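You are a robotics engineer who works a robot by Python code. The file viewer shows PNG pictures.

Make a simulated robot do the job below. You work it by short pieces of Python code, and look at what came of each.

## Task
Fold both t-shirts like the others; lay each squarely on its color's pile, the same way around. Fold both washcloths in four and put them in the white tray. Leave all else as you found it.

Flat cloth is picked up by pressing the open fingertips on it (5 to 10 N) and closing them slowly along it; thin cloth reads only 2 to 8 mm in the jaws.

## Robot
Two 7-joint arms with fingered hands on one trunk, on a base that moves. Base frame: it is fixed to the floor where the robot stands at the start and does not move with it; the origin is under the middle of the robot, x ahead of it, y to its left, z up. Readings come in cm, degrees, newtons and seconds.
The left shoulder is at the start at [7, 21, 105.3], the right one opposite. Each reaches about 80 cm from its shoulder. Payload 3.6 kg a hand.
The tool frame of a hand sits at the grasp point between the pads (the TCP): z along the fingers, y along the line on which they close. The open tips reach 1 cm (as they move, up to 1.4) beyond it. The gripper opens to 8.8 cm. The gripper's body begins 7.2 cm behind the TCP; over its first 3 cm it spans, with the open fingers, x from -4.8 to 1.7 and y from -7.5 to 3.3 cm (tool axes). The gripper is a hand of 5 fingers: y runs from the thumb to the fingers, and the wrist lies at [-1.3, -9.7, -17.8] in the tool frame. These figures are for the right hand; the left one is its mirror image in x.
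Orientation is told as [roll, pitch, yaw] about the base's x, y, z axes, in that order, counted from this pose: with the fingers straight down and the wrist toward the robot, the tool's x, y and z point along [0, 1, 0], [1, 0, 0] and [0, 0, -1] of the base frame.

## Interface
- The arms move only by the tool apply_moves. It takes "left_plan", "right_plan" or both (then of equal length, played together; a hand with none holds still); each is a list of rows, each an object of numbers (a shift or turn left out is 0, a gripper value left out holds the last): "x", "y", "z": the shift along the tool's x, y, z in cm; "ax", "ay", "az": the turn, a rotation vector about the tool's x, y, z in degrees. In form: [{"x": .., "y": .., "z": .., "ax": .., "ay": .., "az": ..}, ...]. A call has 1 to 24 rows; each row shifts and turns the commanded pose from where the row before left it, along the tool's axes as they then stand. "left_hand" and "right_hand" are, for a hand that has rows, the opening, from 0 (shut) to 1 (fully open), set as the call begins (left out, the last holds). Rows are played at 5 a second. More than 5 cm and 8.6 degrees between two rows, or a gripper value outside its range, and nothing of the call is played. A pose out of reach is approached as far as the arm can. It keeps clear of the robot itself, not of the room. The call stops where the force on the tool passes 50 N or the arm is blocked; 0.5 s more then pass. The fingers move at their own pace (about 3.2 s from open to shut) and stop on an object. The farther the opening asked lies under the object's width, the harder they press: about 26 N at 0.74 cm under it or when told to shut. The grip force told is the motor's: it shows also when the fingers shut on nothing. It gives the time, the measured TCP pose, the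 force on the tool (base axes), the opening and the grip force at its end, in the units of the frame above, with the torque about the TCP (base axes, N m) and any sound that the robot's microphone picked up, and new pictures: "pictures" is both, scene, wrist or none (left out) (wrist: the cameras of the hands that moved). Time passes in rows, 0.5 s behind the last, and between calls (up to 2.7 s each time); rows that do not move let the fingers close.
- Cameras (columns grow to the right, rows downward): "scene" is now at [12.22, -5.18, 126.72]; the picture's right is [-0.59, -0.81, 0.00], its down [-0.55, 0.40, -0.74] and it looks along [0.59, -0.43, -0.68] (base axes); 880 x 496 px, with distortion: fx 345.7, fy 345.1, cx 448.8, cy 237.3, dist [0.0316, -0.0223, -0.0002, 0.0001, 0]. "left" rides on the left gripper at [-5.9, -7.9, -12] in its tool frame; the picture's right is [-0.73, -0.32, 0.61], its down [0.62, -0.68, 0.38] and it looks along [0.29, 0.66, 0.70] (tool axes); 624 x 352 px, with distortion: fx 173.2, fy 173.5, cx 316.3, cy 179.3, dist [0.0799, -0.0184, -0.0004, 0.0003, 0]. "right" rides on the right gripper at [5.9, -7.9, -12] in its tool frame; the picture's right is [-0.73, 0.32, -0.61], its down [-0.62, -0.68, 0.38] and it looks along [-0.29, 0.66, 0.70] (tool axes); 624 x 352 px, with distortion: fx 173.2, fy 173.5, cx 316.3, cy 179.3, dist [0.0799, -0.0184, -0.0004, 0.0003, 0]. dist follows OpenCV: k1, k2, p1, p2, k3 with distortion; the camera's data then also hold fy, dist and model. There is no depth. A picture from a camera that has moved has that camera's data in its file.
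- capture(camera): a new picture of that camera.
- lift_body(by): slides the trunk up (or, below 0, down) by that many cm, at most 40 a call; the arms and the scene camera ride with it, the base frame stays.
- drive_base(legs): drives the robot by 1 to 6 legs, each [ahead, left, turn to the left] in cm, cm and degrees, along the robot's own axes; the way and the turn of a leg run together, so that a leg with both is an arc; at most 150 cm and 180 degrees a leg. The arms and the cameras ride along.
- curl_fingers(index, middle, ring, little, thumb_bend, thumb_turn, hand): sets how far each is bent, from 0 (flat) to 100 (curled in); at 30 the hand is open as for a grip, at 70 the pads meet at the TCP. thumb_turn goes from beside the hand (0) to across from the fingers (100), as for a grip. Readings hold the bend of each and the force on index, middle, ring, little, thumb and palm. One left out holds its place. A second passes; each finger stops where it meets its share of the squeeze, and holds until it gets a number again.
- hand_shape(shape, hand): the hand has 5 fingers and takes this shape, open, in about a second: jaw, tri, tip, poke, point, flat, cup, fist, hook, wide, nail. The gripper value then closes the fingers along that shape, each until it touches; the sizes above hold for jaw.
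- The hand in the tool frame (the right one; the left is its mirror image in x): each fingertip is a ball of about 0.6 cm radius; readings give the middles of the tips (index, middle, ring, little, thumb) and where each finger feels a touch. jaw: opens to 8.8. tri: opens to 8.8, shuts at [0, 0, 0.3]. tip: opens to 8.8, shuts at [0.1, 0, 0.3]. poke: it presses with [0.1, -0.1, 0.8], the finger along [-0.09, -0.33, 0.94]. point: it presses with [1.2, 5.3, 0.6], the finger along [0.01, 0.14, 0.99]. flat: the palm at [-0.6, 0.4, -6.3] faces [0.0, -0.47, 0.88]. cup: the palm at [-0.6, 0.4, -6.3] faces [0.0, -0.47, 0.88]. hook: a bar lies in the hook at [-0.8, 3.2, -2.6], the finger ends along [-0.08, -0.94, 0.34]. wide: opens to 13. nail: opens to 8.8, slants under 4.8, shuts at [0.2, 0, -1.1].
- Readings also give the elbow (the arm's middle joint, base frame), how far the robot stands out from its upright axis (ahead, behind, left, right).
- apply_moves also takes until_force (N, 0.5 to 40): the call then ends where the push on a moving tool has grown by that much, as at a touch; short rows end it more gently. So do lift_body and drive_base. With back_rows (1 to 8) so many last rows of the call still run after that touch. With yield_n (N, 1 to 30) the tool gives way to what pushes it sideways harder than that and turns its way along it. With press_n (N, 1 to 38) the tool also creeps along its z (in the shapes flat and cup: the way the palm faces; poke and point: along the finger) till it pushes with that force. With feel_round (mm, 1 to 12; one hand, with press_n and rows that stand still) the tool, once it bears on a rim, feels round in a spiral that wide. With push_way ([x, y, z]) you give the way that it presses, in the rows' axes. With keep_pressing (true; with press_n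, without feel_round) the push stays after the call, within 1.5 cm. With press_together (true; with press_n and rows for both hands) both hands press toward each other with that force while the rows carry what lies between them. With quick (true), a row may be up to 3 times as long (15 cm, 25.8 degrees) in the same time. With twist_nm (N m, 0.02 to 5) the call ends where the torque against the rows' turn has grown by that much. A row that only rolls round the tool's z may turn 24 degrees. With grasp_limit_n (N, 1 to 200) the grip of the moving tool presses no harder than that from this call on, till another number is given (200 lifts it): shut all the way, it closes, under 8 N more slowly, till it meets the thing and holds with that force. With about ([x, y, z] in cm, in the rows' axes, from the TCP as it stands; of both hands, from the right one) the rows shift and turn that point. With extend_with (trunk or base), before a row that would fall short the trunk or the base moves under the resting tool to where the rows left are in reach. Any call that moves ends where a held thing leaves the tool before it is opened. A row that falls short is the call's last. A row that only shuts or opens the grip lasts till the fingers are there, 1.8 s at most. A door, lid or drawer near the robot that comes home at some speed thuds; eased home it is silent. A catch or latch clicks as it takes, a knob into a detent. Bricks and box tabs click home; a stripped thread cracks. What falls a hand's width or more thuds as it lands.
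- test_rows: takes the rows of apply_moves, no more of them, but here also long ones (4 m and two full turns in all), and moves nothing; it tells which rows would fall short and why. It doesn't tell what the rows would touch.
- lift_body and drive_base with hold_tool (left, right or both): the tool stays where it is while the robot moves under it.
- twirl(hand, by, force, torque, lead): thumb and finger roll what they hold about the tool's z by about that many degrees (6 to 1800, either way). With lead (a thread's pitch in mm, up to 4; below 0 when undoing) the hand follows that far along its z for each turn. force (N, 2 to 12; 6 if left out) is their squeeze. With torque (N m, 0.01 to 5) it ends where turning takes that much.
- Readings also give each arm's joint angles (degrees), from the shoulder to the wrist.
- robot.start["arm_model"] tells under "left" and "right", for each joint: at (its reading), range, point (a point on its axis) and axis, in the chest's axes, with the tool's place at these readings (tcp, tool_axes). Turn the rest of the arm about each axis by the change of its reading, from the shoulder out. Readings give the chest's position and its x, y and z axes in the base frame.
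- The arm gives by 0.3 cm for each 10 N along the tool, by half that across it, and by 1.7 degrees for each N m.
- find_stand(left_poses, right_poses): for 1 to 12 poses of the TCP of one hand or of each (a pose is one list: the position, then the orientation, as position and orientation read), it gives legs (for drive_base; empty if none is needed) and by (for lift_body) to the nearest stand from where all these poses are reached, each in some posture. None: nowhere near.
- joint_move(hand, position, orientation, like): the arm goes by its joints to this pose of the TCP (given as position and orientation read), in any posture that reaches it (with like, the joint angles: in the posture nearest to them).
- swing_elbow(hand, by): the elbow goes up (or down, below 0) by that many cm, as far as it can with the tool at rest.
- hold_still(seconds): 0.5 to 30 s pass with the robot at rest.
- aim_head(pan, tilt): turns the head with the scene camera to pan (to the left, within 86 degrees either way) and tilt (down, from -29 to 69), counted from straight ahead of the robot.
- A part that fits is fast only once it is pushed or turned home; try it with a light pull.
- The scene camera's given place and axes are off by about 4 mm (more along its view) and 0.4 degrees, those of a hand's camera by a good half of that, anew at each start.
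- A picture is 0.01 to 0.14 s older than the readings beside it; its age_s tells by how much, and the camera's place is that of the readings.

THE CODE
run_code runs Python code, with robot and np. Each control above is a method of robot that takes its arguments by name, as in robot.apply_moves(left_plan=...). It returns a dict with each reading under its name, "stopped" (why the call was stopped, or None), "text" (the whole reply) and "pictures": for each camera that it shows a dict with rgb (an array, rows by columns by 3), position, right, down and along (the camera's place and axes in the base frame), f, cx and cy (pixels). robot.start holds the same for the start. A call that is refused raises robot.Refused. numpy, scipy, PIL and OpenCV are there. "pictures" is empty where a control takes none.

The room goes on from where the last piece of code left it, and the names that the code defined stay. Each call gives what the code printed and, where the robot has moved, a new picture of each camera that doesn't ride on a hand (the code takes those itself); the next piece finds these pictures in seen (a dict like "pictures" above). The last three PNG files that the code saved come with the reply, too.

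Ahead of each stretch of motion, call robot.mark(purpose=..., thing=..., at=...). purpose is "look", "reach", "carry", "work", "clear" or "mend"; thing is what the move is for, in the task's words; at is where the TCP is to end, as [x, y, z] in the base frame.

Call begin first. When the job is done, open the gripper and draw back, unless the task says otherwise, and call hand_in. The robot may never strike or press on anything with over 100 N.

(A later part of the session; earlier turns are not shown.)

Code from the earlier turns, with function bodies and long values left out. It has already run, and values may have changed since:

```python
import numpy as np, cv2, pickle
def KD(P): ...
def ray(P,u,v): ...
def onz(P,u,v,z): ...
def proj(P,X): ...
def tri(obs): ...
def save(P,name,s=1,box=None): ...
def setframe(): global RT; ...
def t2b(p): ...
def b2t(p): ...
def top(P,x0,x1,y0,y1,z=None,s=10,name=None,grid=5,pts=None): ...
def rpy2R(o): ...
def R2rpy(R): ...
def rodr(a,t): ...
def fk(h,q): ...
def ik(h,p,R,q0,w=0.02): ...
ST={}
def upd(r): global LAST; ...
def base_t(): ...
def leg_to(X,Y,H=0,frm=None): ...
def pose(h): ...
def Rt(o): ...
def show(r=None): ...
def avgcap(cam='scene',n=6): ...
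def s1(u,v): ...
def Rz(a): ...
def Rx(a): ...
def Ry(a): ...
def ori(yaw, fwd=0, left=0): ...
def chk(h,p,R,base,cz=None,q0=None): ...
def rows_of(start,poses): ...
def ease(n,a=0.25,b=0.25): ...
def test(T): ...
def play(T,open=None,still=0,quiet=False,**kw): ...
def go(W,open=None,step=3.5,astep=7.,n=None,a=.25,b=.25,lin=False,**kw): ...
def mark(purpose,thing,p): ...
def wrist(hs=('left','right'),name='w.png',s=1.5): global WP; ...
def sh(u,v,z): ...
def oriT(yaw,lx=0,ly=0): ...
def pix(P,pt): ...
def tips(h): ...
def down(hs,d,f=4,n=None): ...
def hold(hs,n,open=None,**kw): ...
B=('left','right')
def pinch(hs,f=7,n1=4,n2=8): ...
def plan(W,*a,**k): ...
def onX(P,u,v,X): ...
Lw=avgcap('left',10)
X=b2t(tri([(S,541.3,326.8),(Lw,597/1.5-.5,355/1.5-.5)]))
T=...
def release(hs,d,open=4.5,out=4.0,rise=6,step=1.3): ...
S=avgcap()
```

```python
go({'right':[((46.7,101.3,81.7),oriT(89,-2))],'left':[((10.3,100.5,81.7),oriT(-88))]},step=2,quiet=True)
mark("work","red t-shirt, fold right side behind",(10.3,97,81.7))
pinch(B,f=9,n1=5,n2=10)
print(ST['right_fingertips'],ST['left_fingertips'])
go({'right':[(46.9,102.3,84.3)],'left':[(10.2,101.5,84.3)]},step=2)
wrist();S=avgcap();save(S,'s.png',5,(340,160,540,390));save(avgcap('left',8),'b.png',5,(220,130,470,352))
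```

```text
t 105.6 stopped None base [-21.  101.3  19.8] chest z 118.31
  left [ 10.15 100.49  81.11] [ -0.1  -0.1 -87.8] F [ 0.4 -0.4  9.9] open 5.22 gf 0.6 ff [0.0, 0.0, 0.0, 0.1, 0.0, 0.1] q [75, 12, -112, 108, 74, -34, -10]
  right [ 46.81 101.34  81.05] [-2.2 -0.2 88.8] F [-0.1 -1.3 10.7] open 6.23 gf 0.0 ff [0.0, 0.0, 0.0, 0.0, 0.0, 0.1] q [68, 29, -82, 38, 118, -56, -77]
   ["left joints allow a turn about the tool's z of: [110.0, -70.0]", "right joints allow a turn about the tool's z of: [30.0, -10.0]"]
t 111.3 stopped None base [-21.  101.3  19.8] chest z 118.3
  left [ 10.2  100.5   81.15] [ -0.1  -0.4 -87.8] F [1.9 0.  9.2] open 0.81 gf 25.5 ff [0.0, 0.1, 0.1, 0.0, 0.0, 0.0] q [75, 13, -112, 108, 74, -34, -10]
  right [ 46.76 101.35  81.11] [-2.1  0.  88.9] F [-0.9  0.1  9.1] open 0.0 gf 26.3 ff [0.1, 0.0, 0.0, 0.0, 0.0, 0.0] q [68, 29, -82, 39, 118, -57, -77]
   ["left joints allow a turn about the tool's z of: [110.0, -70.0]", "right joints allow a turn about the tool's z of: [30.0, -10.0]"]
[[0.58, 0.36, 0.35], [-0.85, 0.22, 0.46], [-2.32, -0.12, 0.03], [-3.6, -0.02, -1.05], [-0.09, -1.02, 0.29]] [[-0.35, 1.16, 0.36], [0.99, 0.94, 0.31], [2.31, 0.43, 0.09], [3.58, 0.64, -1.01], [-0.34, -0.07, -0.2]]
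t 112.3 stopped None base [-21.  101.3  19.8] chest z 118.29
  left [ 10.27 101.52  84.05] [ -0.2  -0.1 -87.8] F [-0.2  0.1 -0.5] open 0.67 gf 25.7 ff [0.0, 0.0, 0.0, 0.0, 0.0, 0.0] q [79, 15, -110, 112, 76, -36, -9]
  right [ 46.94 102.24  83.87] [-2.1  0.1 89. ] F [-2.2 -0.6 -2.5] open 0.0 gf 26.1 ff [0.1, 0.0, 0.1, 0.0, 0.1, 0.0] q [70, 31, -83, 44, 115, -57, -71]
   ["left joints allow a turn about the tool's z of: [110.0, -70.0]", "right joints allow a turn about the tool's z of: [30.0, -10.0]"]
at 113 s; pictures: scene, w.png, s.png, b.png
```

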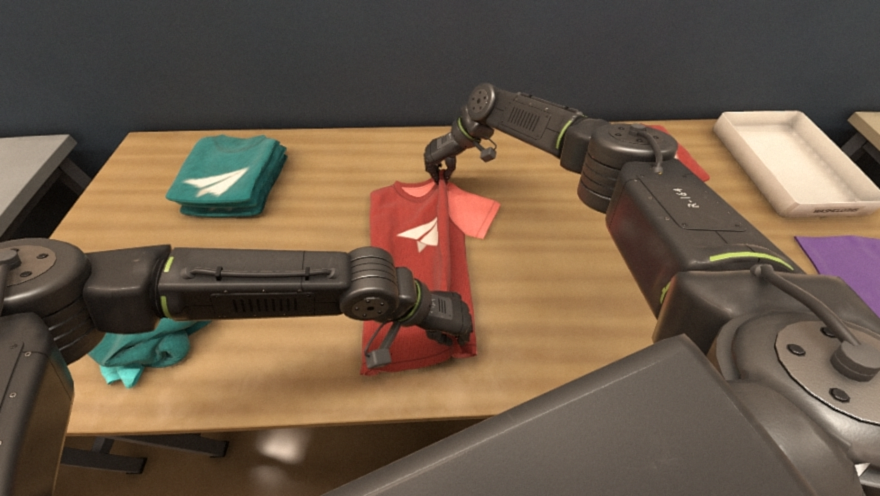

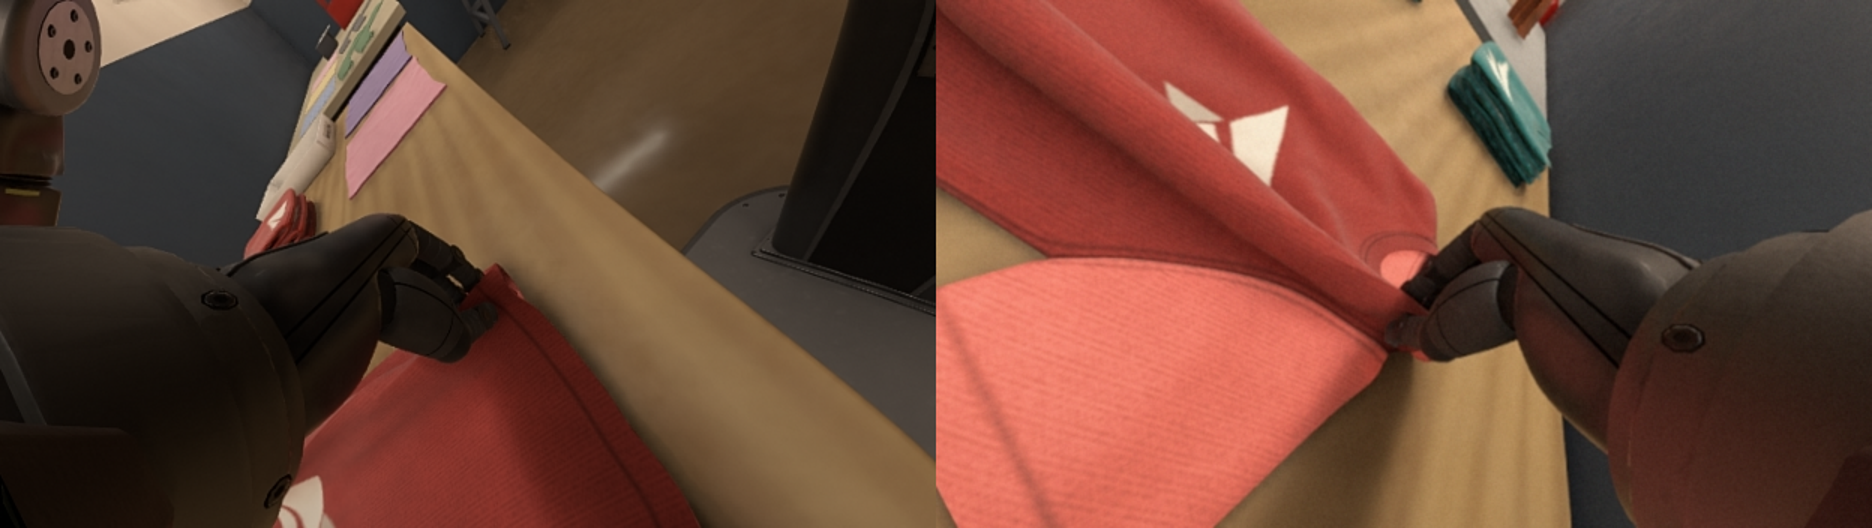

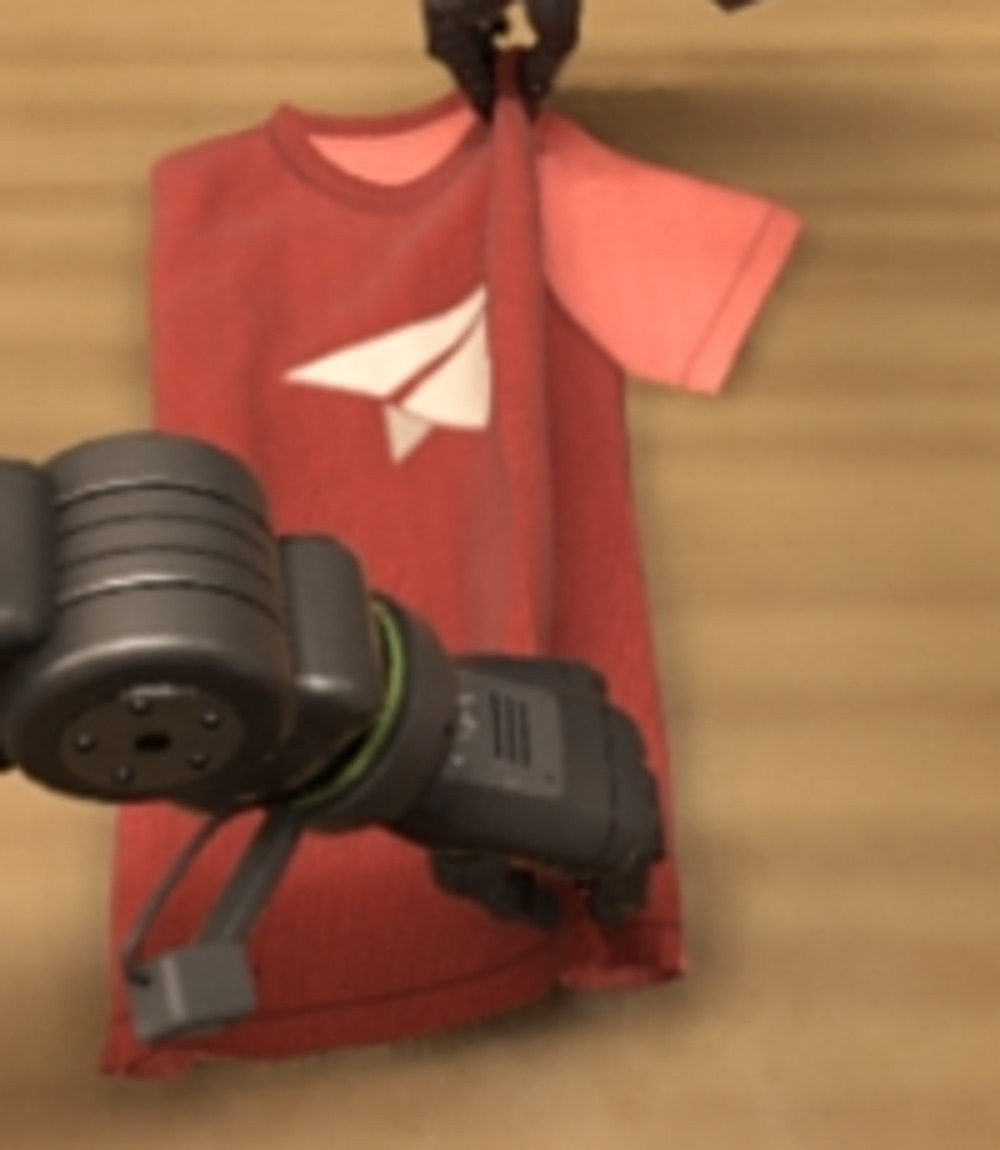

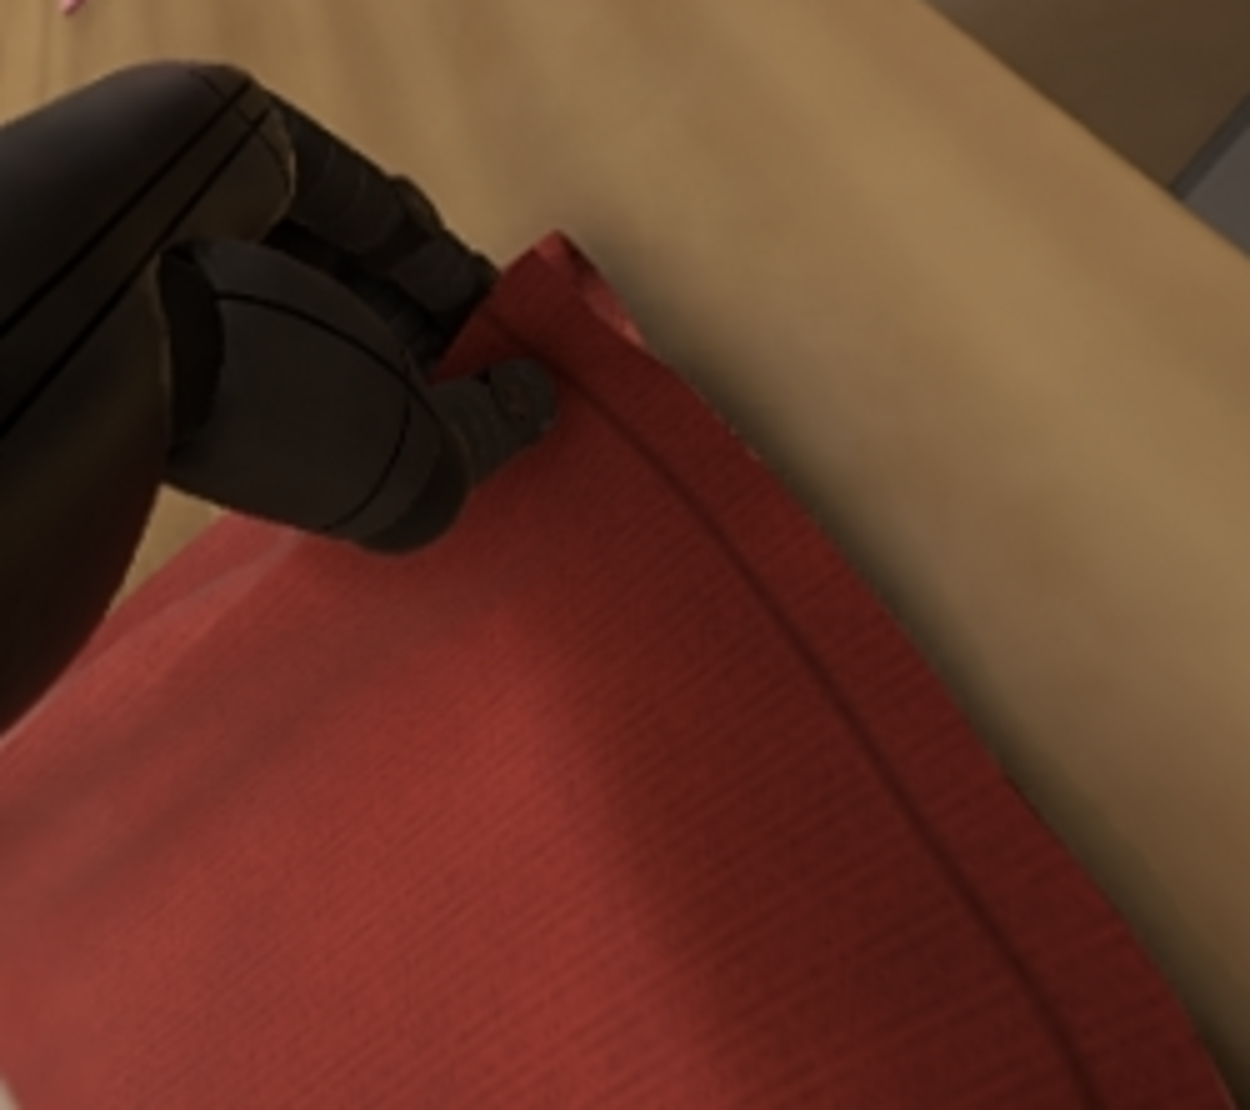

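```python
T=plan({'right':[(47,106.5,89.5),((47,112,94.6),oriT(89,-6))],'left':[(10.1,105.7,89.5),(9.9,111.3,94.6)]},step=2.4)
play(T);wrist();save(avgcap(),'s.png',3,(280,80,640,400))
```

```text
t 115.5 stopped None base [-21.  101.3  19.8] chest z 118.29
  left [  9.77 111.36  94.6 ] [ -0.2  -0.1 -87.8] F [ 0.7 -0.3 -0.2] open 0.36 gf 26.5 ff [0.0, 0.0, 0.0, 0.0, 0.0, 0.0] q [91, 36, -103, 125, 99, -45, -25]
  right [ 46.92 112.06  94.63] [-6.   0.  88.9] F [-0.8 -0.2 -0.1] open 0.0 gf 26.2 ff [0.0, 0.1, 0.0, 0.1, 0.0, 0.0] q [83, 25, -86, 50, 110, -57, -54]
   ["left joints allow a turn about the tool's z of: [160.0, -160.0]", "right joints allow a turn about the tool's z of: [140.0, -20.0]"]
at 116 s; pictures: scene, w.png, s.png
```

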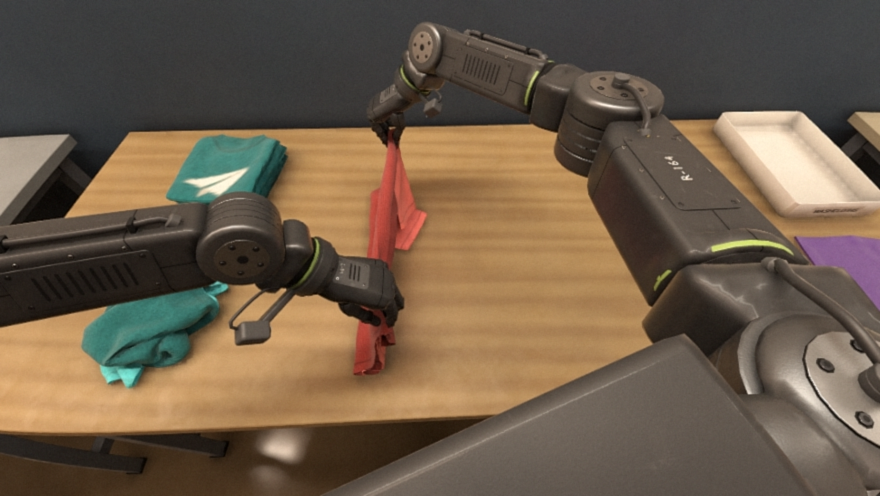

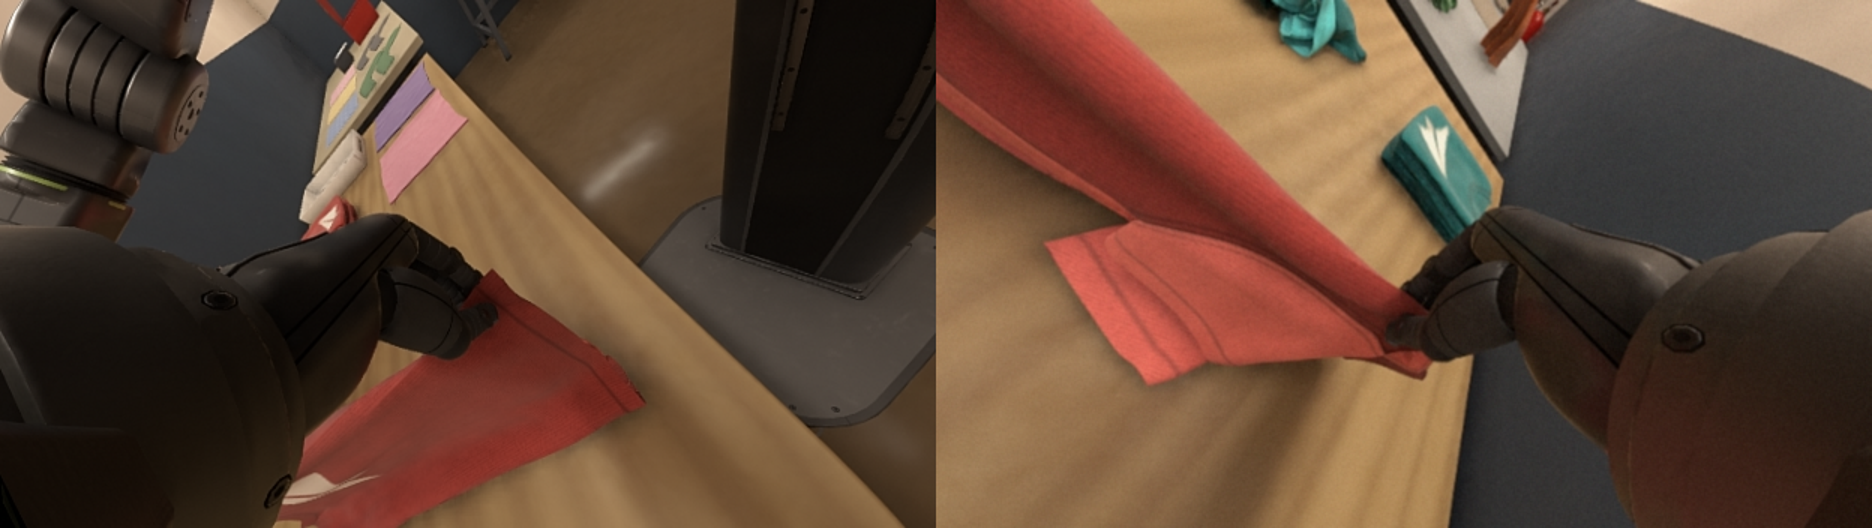

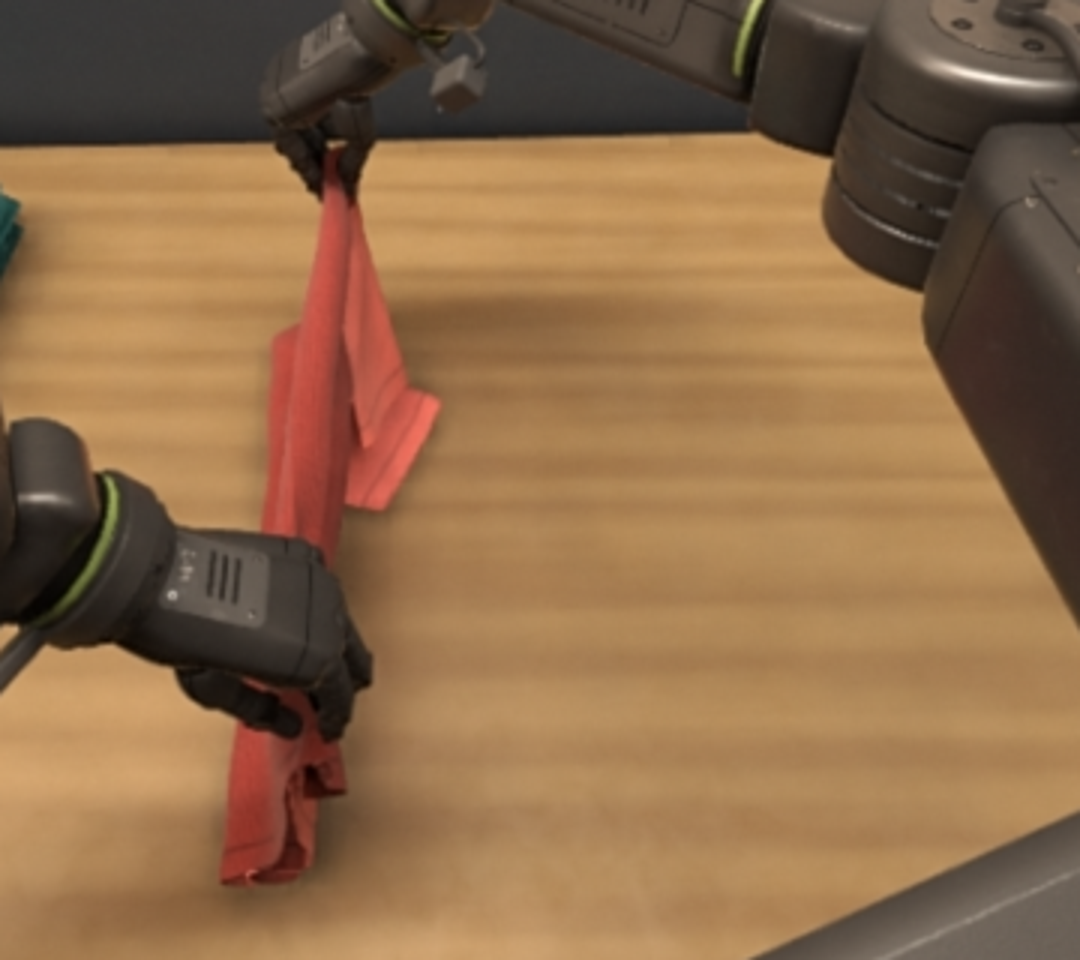

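```python
T=plan({'right':[(47,107.3,90.7),(47,103,86.2),((47,99.0,81.9),oriT(89,-4))],'left':[(9.9,106.6,90.7),(9.9,102.3,86.2),(9.9,98.0,81.9)]},step=2.0)
play(T)
mark("clear","red t-shirt",(10,94,88))
release(B,(0,-1),rise=6);show()
wrist();S=avgcap();top(S,0,55,80,125,z=81,s=18,name='a.png');
```

```text
t 119.1 stopped None base [-21.  101.3  19.8] chest z 118.27
  left [10.   97.98 81.86] [  0.1   0.  -87.9] F [ 0.6 -0.1  0.3] open 0.36 gf 26.9 ff [0.0, 0.0, 0.1, 0.1, 0.1, 0.0] q [75, 9, -111, 107, 71, -36, -5]
  right [47.04 98.91 81.9 ] [-4.2  0.  89. ] F [-0.6 -0.2  0.3] open 0.0 gf 26.0 ff [0.0, 0.0, 0.0, 0.0, 0.1, 0.0] q [68, 36, -82, 46, 116, -55, -76]
   ["left joints allow a turn about the tool's z of: [100.0, -60.0]", "right joints allow a turn about the tool's z of: [30.0, -10.0]"]
t 121.5 stopped None base [-21.  101.3  19.8] chest z 118.3
  left [10.02 93.99 87.84] [  0.1   0.  -87.9] F [0.  0.1 0.1] open 4.52 gf 0.1 ff [0.1, 0.0, 0.0, 0.0, 0.0, 0.0] q [80, 3, -105, 109, 74, -42, 2]
  right [47.05 94.9  87.92] [-4.2  0.  89. ] F [-0.2  0.1 -0.4] open 4.52 gf 0.1 ff [0.0, 0.0, 0.0, 0.0, 0.0, 0.1] q [72, 45, -80, 57, 114, -60, -71]
   ["left joints allow a turn about the tool's z of: [80.0, -90.0]", "right joints allow a turn about the tool's z of: [40.0, -20.0]"]
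at 121 s; pictures: scene, w.png, a.png
```

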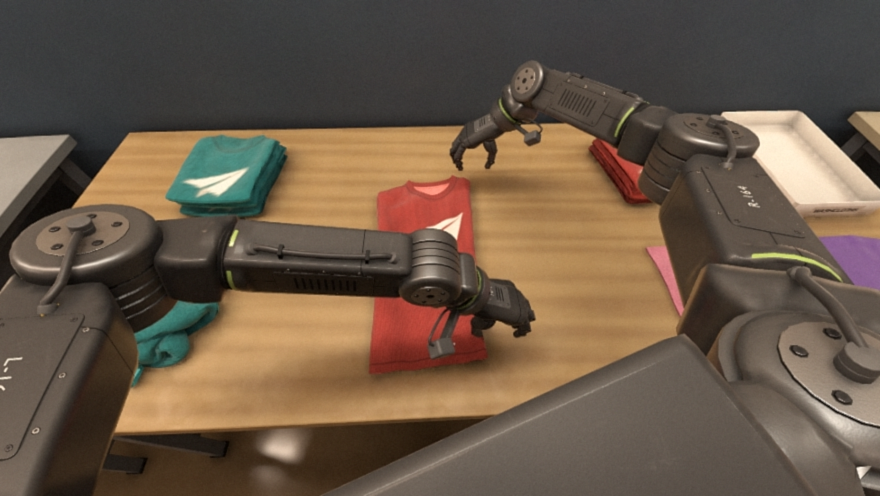

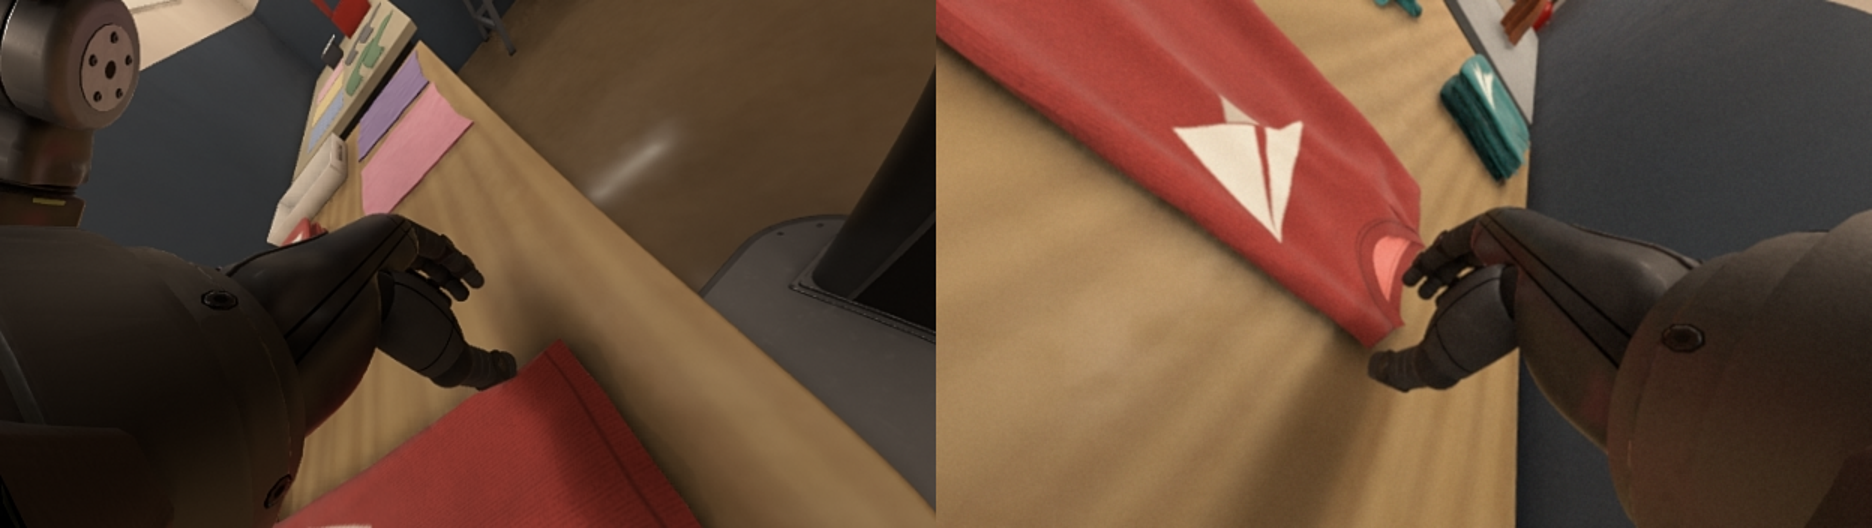

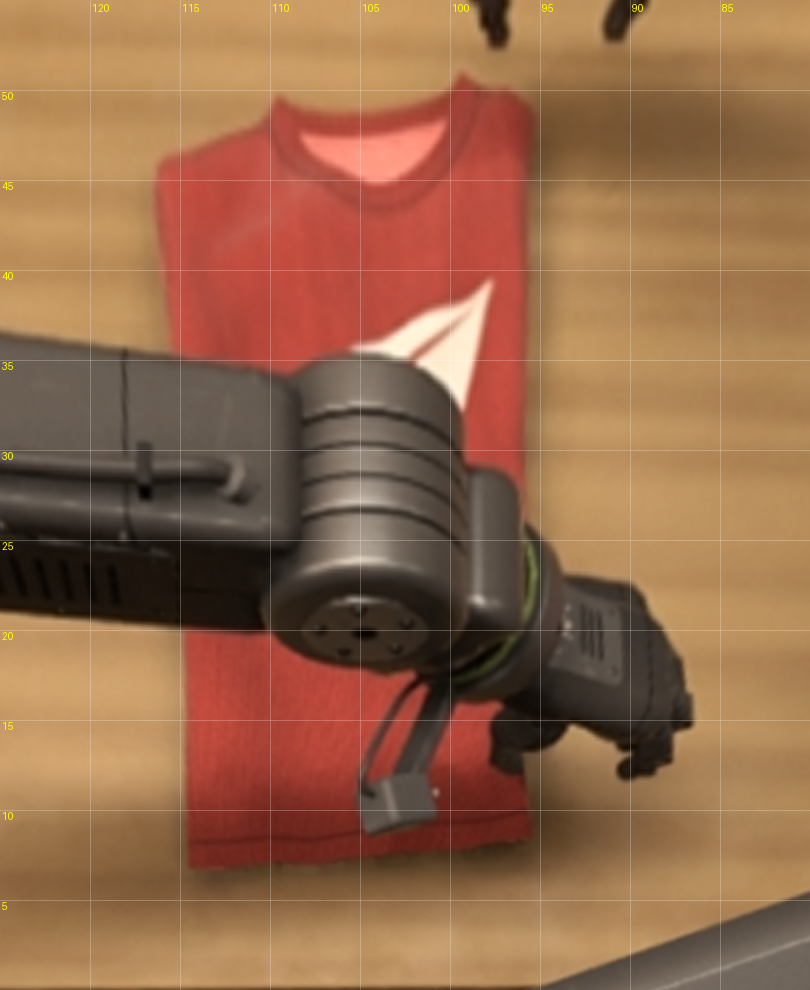

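```python
mark("reach","red t-shirt, middle line",(28.4,105,81.5))
T=plan({'right':[((38,94,91),oriT(55,-2)),((28.6,98.0,87),oriT(14))],'left':[((16,106,91),oriT(-55)),((28.2,112.5,87),oriT(-12))]},step=3.5,astep=7.5)
test(T);play(T,open=7.0)
wrist();S=avgcap();top(S,0,55,80,125,z=81,s=18,name='a.png');
```

```text
13 rows: every row is in reach
left fingertips at the last pose, as now bent (base frame): [[132.3, 64.0, 86.6], [133.1, 65.2, 86.6], [134.0, 66.2, 87.0], [134.9, 67.2, 88.0], [128.0, 68.0, 86.7]]
right fingertips at the last pose, as now bent (base frame): [[127.4, 52.9, 86.7], [127.1, 51.5, 86.7], [126.9, 50.1, 86.9], [126.8, 48.8, 88.0], [121.6, 53.6, 86.7]]
t 124.8 stopped None base [-21.  101.3  19.8] chest z 118.25
  left [ 28.15 112.47  86.94] [ -0.1   0.1 -12. ] F [ 0.1 -0.3  0.5] open 7.2 gf 0.0 ff [0.0, 0.0, 0.0, 0.1, 0.0, 0.1] q [75, 19, -96, 99, 41, -60, 61]
  right [28.61 97.99 87.05] [-0.1 -0.2 14. ] F [ 0.3 -0.5 -0.2] open 7.13 gf 0.1 ff [0.1, 0.0, 0.1, 0.0, 0.0, 0.1] q [69, 59, -94, 128, 29, -74, 86]
   ["left joints allow a turn about the tool's z of: [110.0, -100.0]", "right joints allow a turn about the tool's z of: [10.0, -220.0]"]
at 125 s; pictures: scene, w.png, a.png
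```

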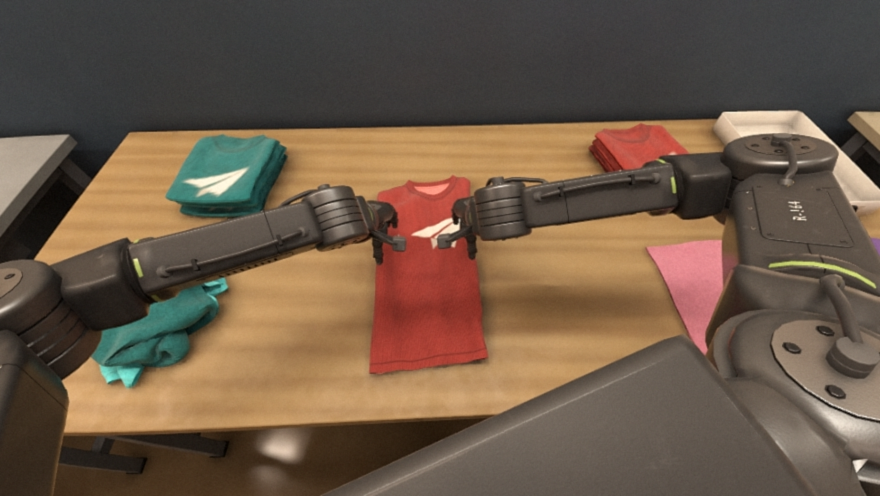

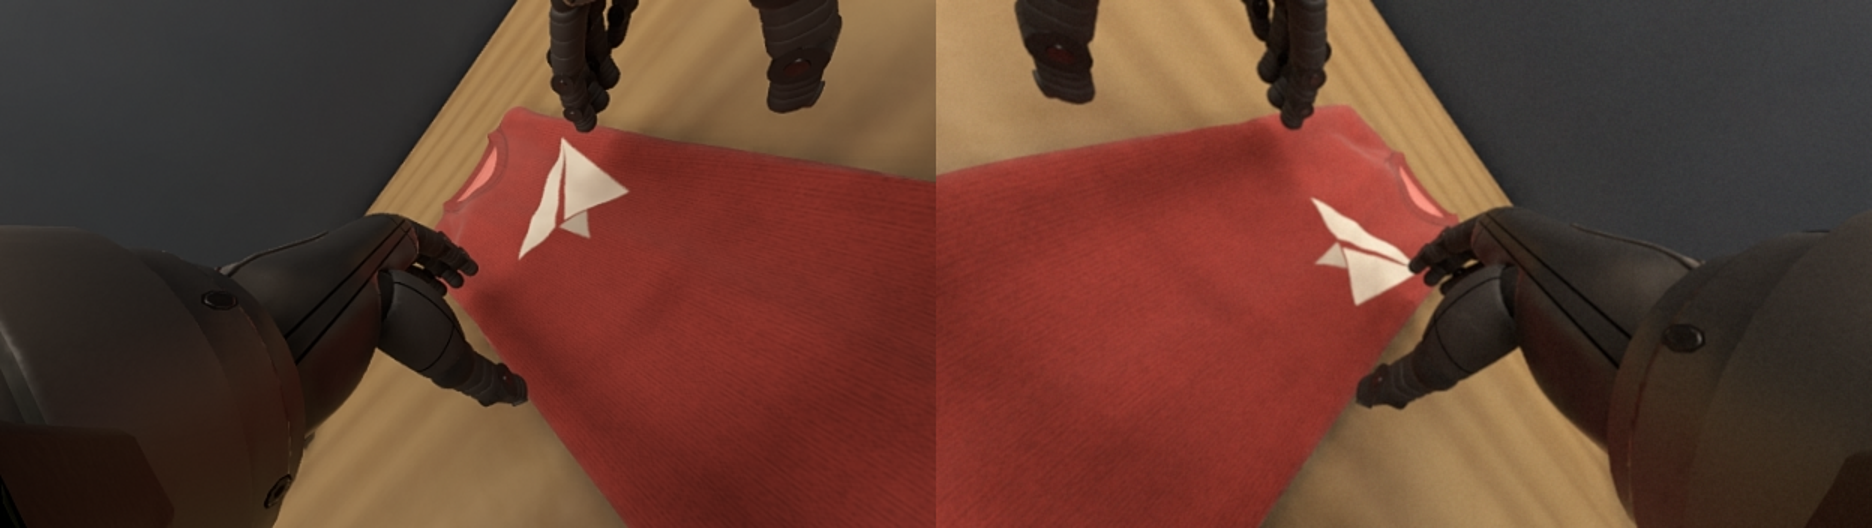

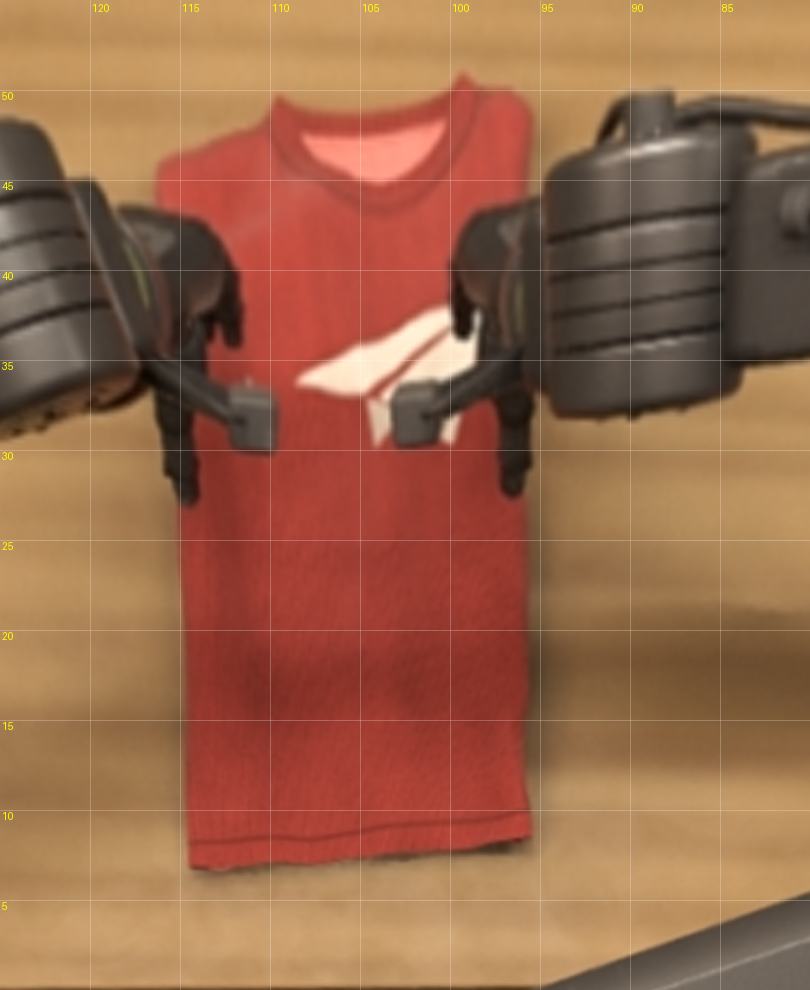

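```python
go({'right':[((28.5,98.3,82.2),oriT(12))],'left':[((28.0,112.3,82.2),oriT(-10))]},step=2,quiet=True)
mark("work","red t-shirt, fold in half",(28.3,105,104))
pinch(B,f=10,n1=6,n2=11)
print(ST['right_fingertips'],ST['left_fingertips'])
wrist();S=avgcap();top(S,0,55,80,125,z=81,s=14,name='a.png');
```

```text
t 127.6 stopped None base [-21.  101.3  19.8] chest z 118.26
  left [ 28.06 112.23  81.27] [  0.1  -0.5 -10.1] F [2.1 0.  8.7] open 6.26 gf 0.6 ff [0.0, 0.0, 0.0, 0.1, 0.1, 0.0] q [68, 17, -98, 94, 33, -57, 64]
  right [28.46 98.35 81.22] [ 0.  -0.1 12.1] F [-1.  -1.1 11.1] open 6.97 gf 0.1 ff [0.0, 0.0, 0.0, 0.0, 0.1, 0.0] q [61, 55, -96, 120, 21, -70, 90]
   ["left joints allow a turn about the tool's z of: [40.0, -90.0]", "right joints allow a turn about the tool's z of: [10.0, -60.0]"]
t 133.6 stopped None base [-21.  101.3  19.8] chest z 118.26
  left [ 28.04 112.27  81.33] [  0.1  -0.6 -10.1] F [-0.5  0.4 10.3] open 0.22 gf 25.8 ff [0.1, 0.0, 0.0, 0.1, 0.0, 0.0] q [68, 17, -98, 94, 33, -57, 64]
  right [28.36 98.49 81.21] [ 0.1  0.4 12.2] F [-2.   0.8 10.3] open 0.0 gf 26.1 ff [0.1, 0.0, 0.0, 0.0, 0.0, 0.0] q [61, 55, -96, 120, 22, -70, 90]
   ["left joints allow a turn about the tool's z of: [40.0, -90.0]", "right joints allow a turn about the tool's z of: [10.0, -60.0]"]
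[[0.49, -0.22, 0.12], [-0.91, -0.22, 0.29], [-2.3, -0.1, 0.02], [-3.68, -0.04, -1.01], [-0.02, -1.8, 0.23]] [[-0.65, 1.36, 0.49], [1.11, 0.51, 0.25], [2.34, 0.15, 0.05], [3.66, 0.33, -0.97], [-0.07, 0.52, -0.32]]
at 134 s; pictures: scene, w.png, a.png
```

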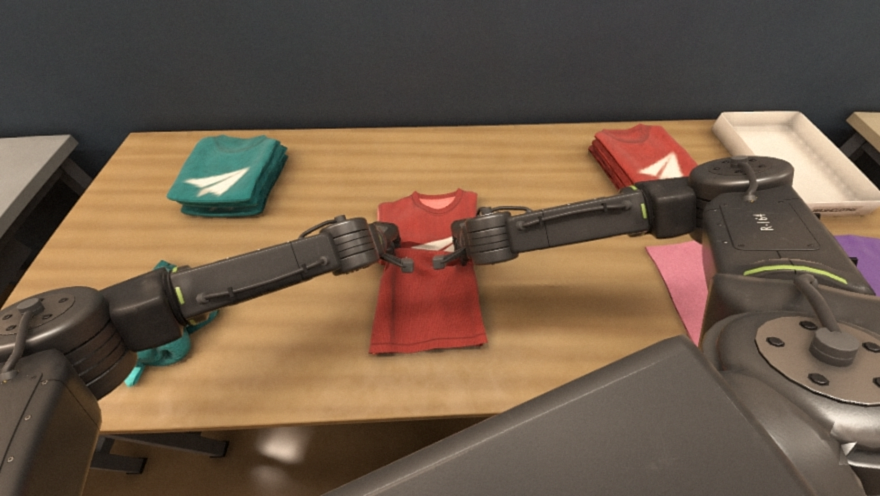

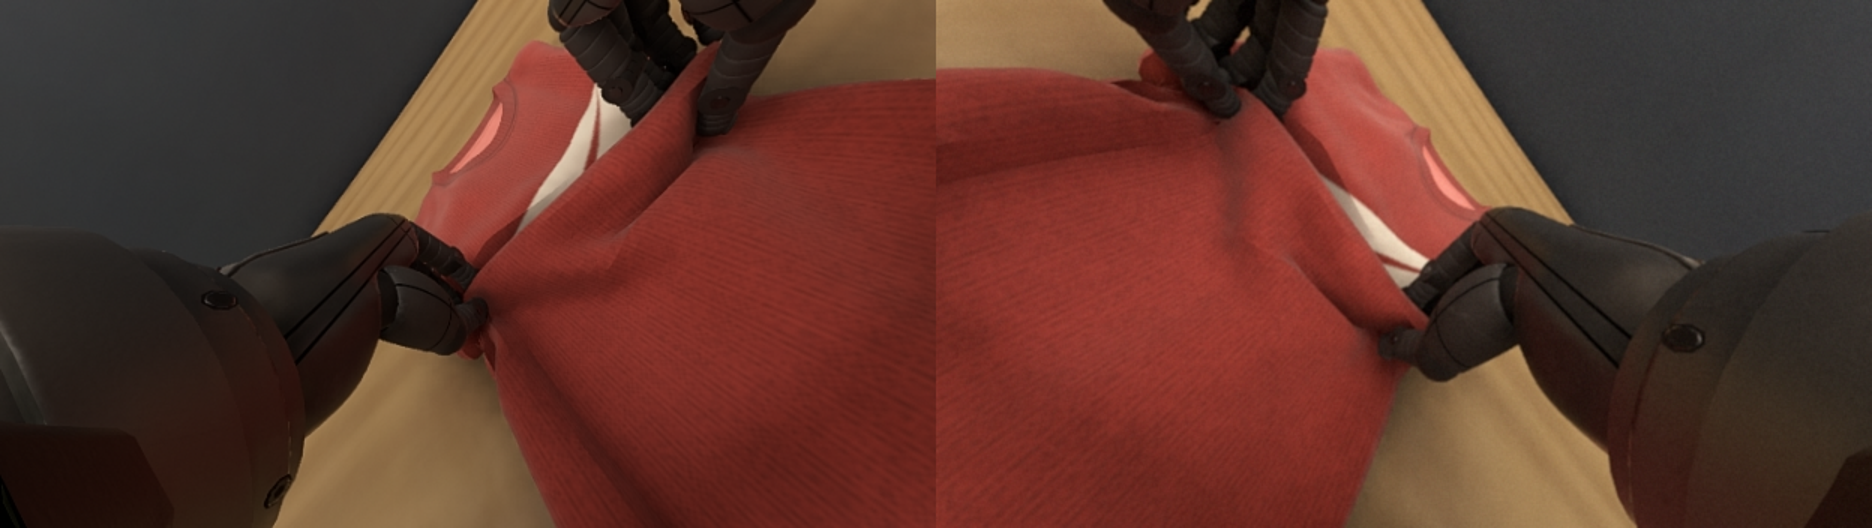

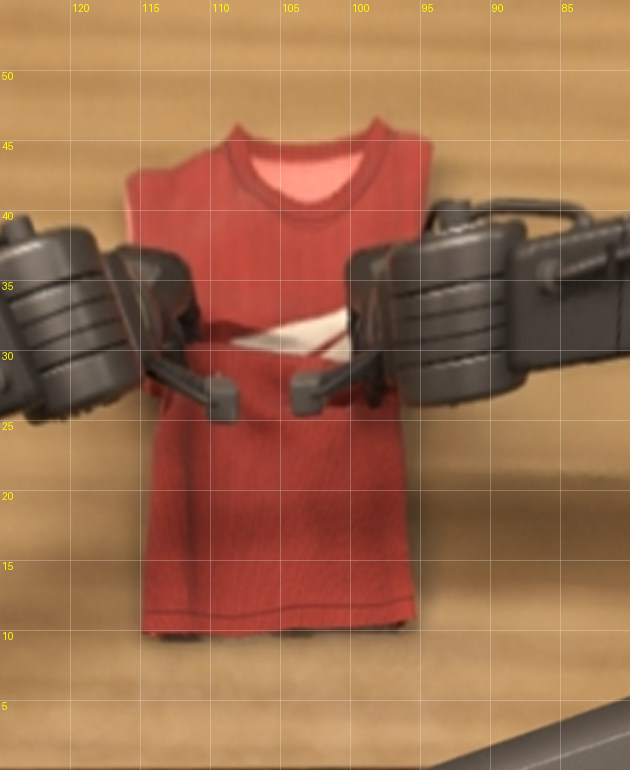

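```python
T=plan({'right':[(28.4,98.2,86),((29,98.0,104),oriT(12,0,20))],'left':[(28.1,112.5,86),((28.7,112.7,104),oriT(-10,0,20))]},step=2.4)
test(T);play(T);print(ST['right_fingertips'],ST['left_fingertips'])
wrist();save(avgcap(),'s.png',4,(300,60,580,340))
```

```text
12 rows: every row is in reach
left fingertips at the last pose, as now bent (base frame): [[131.8, 64.7, 103.5], [132.3, 66.6, 103.5], [132.6, 67.9, 103.6], [133.1, 69.0, 104.6], [131.3, 65.8, 104.0]]
right fingertips at the last pose, as now bent (base frame): [[124.8, 53.1, 103.3], [124.5, 51.7, 103.2], [124.2, 50.3, 103.5], [123.6, 49.1, 104.5], [123.3, 52.9, 102.7]]
t 136.6 stopped None base [-21.  101.3  19.8] chest z 118.26
  left [ 28.91 112.69 103.53] [  0.1 -19.5 -10.1] F [-1.2 -2.3 -0.4] open 0.16 gf 26.2 ff [0.0, 0.0, 0.1, 0.0, 0.0, 0.1] q [84, 26, -85, 117, 34, -69, 69]
  right [ 29.2   97.93 103.59] [  0.  -19.8  11.8] F [ 1.   3.1 -0.4] open 0.0 gf 26.1 ff [0.0, 0.0, 0.0, 0.0, 0.1, 0.0] q [115, 60, -120, 144, 33, -81, 102]
   ["left joints allow a turn about the tool's z of: [160.0, -130.0]", "right joints allow a turn about the tool's z of: [0.0, 0.0]"]
[[0.51, -0.01, 0.3], [-1.03, -0.1, 0.4], [-2.3, -0.1, 0.02], [-3.68, -0.04, -1.01], [-0.03, -1.59, 0.25]] [[-0.73, 1.35, 0.49], [1.11, 0.51, 0.25], [2.34, 0.15, 0.05], [3.66, 0.33, -0.97], [-0.04, 0.57, -0.29]]
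at 137 s; pictures: scene, w.png, s.png
```

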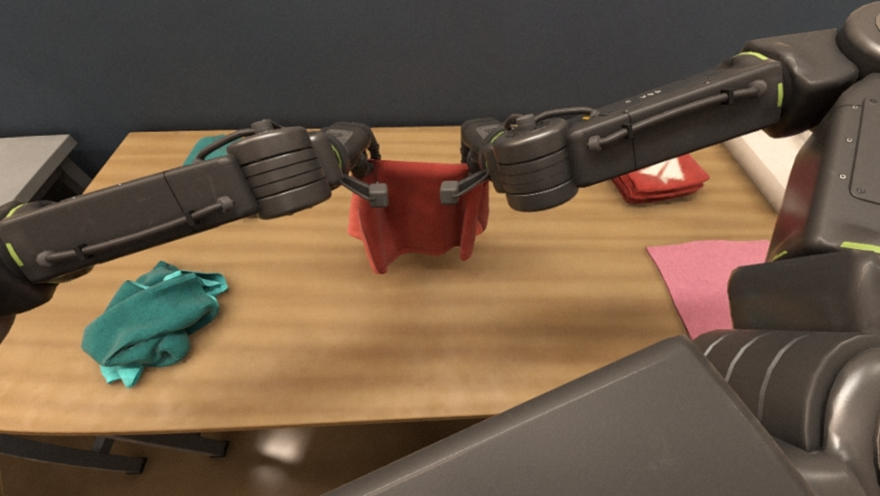

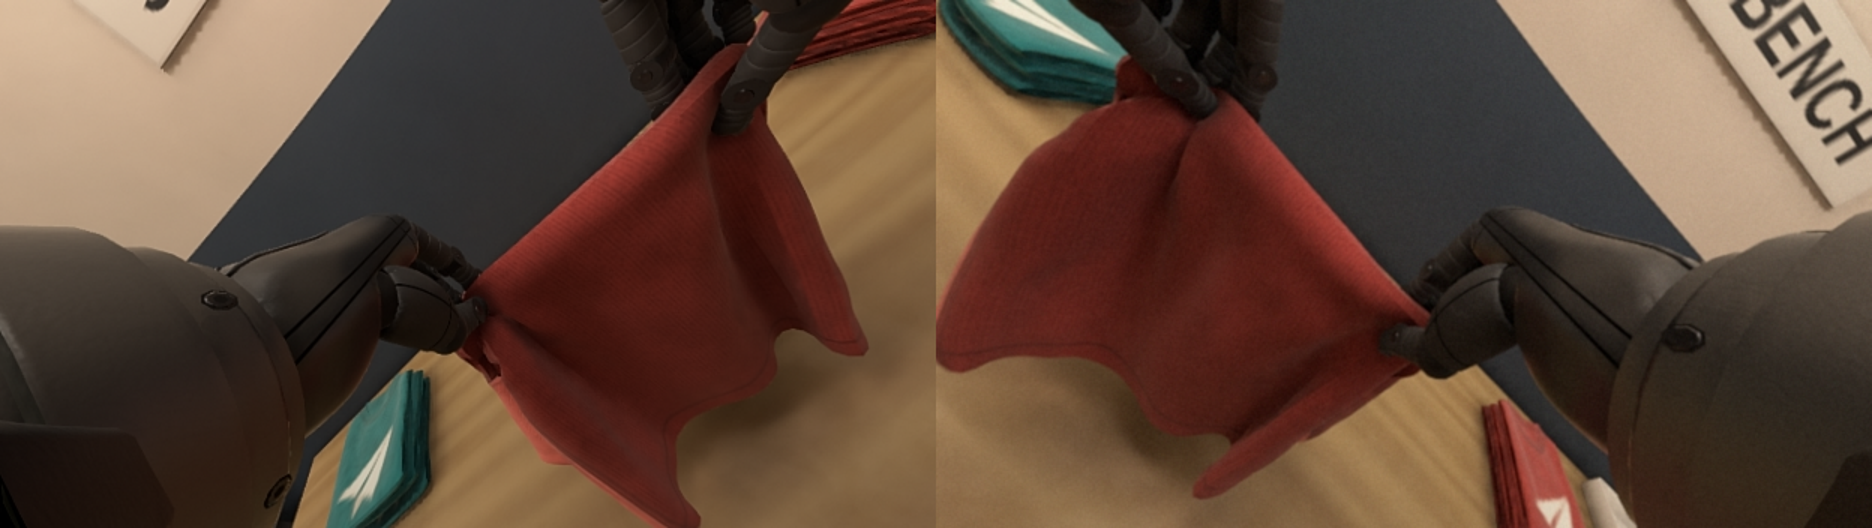

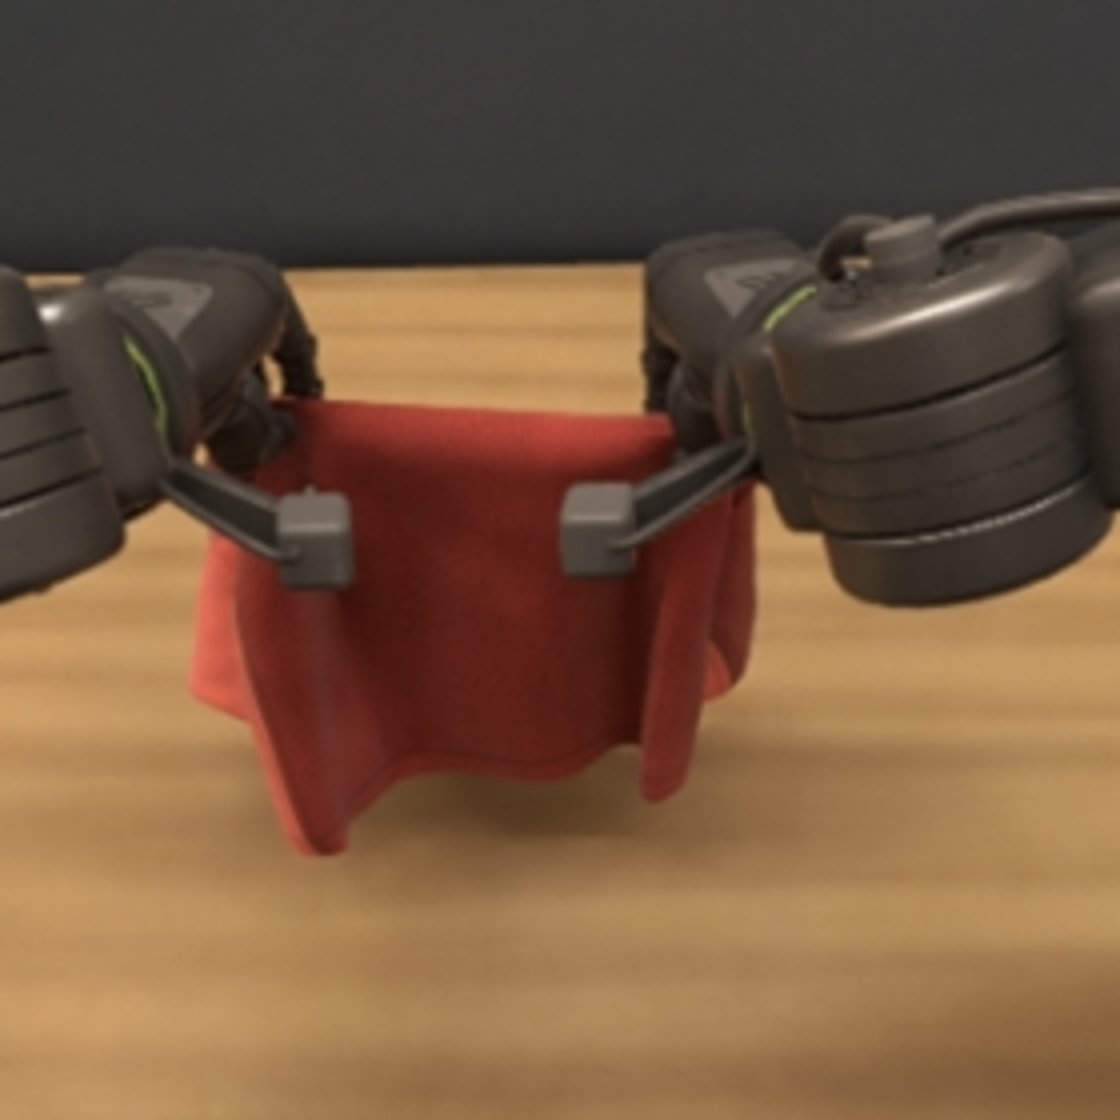

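```python
def rb(x,y,z,b=None):
    b=base_t() if b is None else b
    p=Rz(b[2])@np.array([x,y,0.]);return np.array([b[0]+p[0],b[1]+p[1],z])
H=base_t()[2];yc=-6;w=7.3
def pair(x,z,ly,yc=yc,w=w,yw=12): return (rb(x,yc+w,z),oriT(H-yw,0,ly)),(rb(x,yc-w,z),oriT(H+yw,0,ly))
def both(seq):
    return {'left':[s[0] for s in seq],'right':[s[1] for s in seq]}
mark("work","red t-shirt, fold in half",rb(42,yc,82.5))
T=plan(both([pair(58,104,22),pair(69,103.5,25)]),step=2.5,astep=5);test(T);play(T)
wrist();save(avgcap(),'s.png',4,(200,40,480,320))
```

```text
12 rows: every row is in reach
left fingertips at the last pose, as now bent (base frame): [[151.1, 70.7, 103.6], [150.9, 72.6, 103.5], [150.8, 74.0, 103.6], [150.9, 75.3, 104.5], [150.3, 71.6, 104.0]]
right fingertips at the last pose, as now bent (base frame): [[148.4, 57.6, 103.3], [148.5, 56.1, 103.2], [148.5, 54.8, 103.6], [148.3, 53.5, 104.5], [147.0, 56.9, 102.7]]
t 140.3 stopped None base [-21.  101.3  19.8] chest z 118.3
  left [ 43.4  125.94 103.5 ] [ -0.2 -24.8   8.1] F [-1.4 -1.9  0.8] open 0.14 gf 25.9 ff [0.0, 0.0, 0.0, 0.0, 0.1, 0.1] q [83, 23, -84, 84, 30, -56, 66]
  right [ 48.27 112.05 103.6 ] [ -0.1 -25.   32. ] F [0.2 3.  0.4] open 0.0 gf 26.5 ff [0.1, 0.0, 0.0, 0.1, 0.0, 0.0] q [105, 36, -117, 91, 36, -36, 81]
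   ["left joints allow a turn about the tool's z of: [40.0, -90.0]", "right joints allow a turn about the tool's z of: [120.0, -30.0]"]
at 141 s; pictures: scene, w.png, s.png
```

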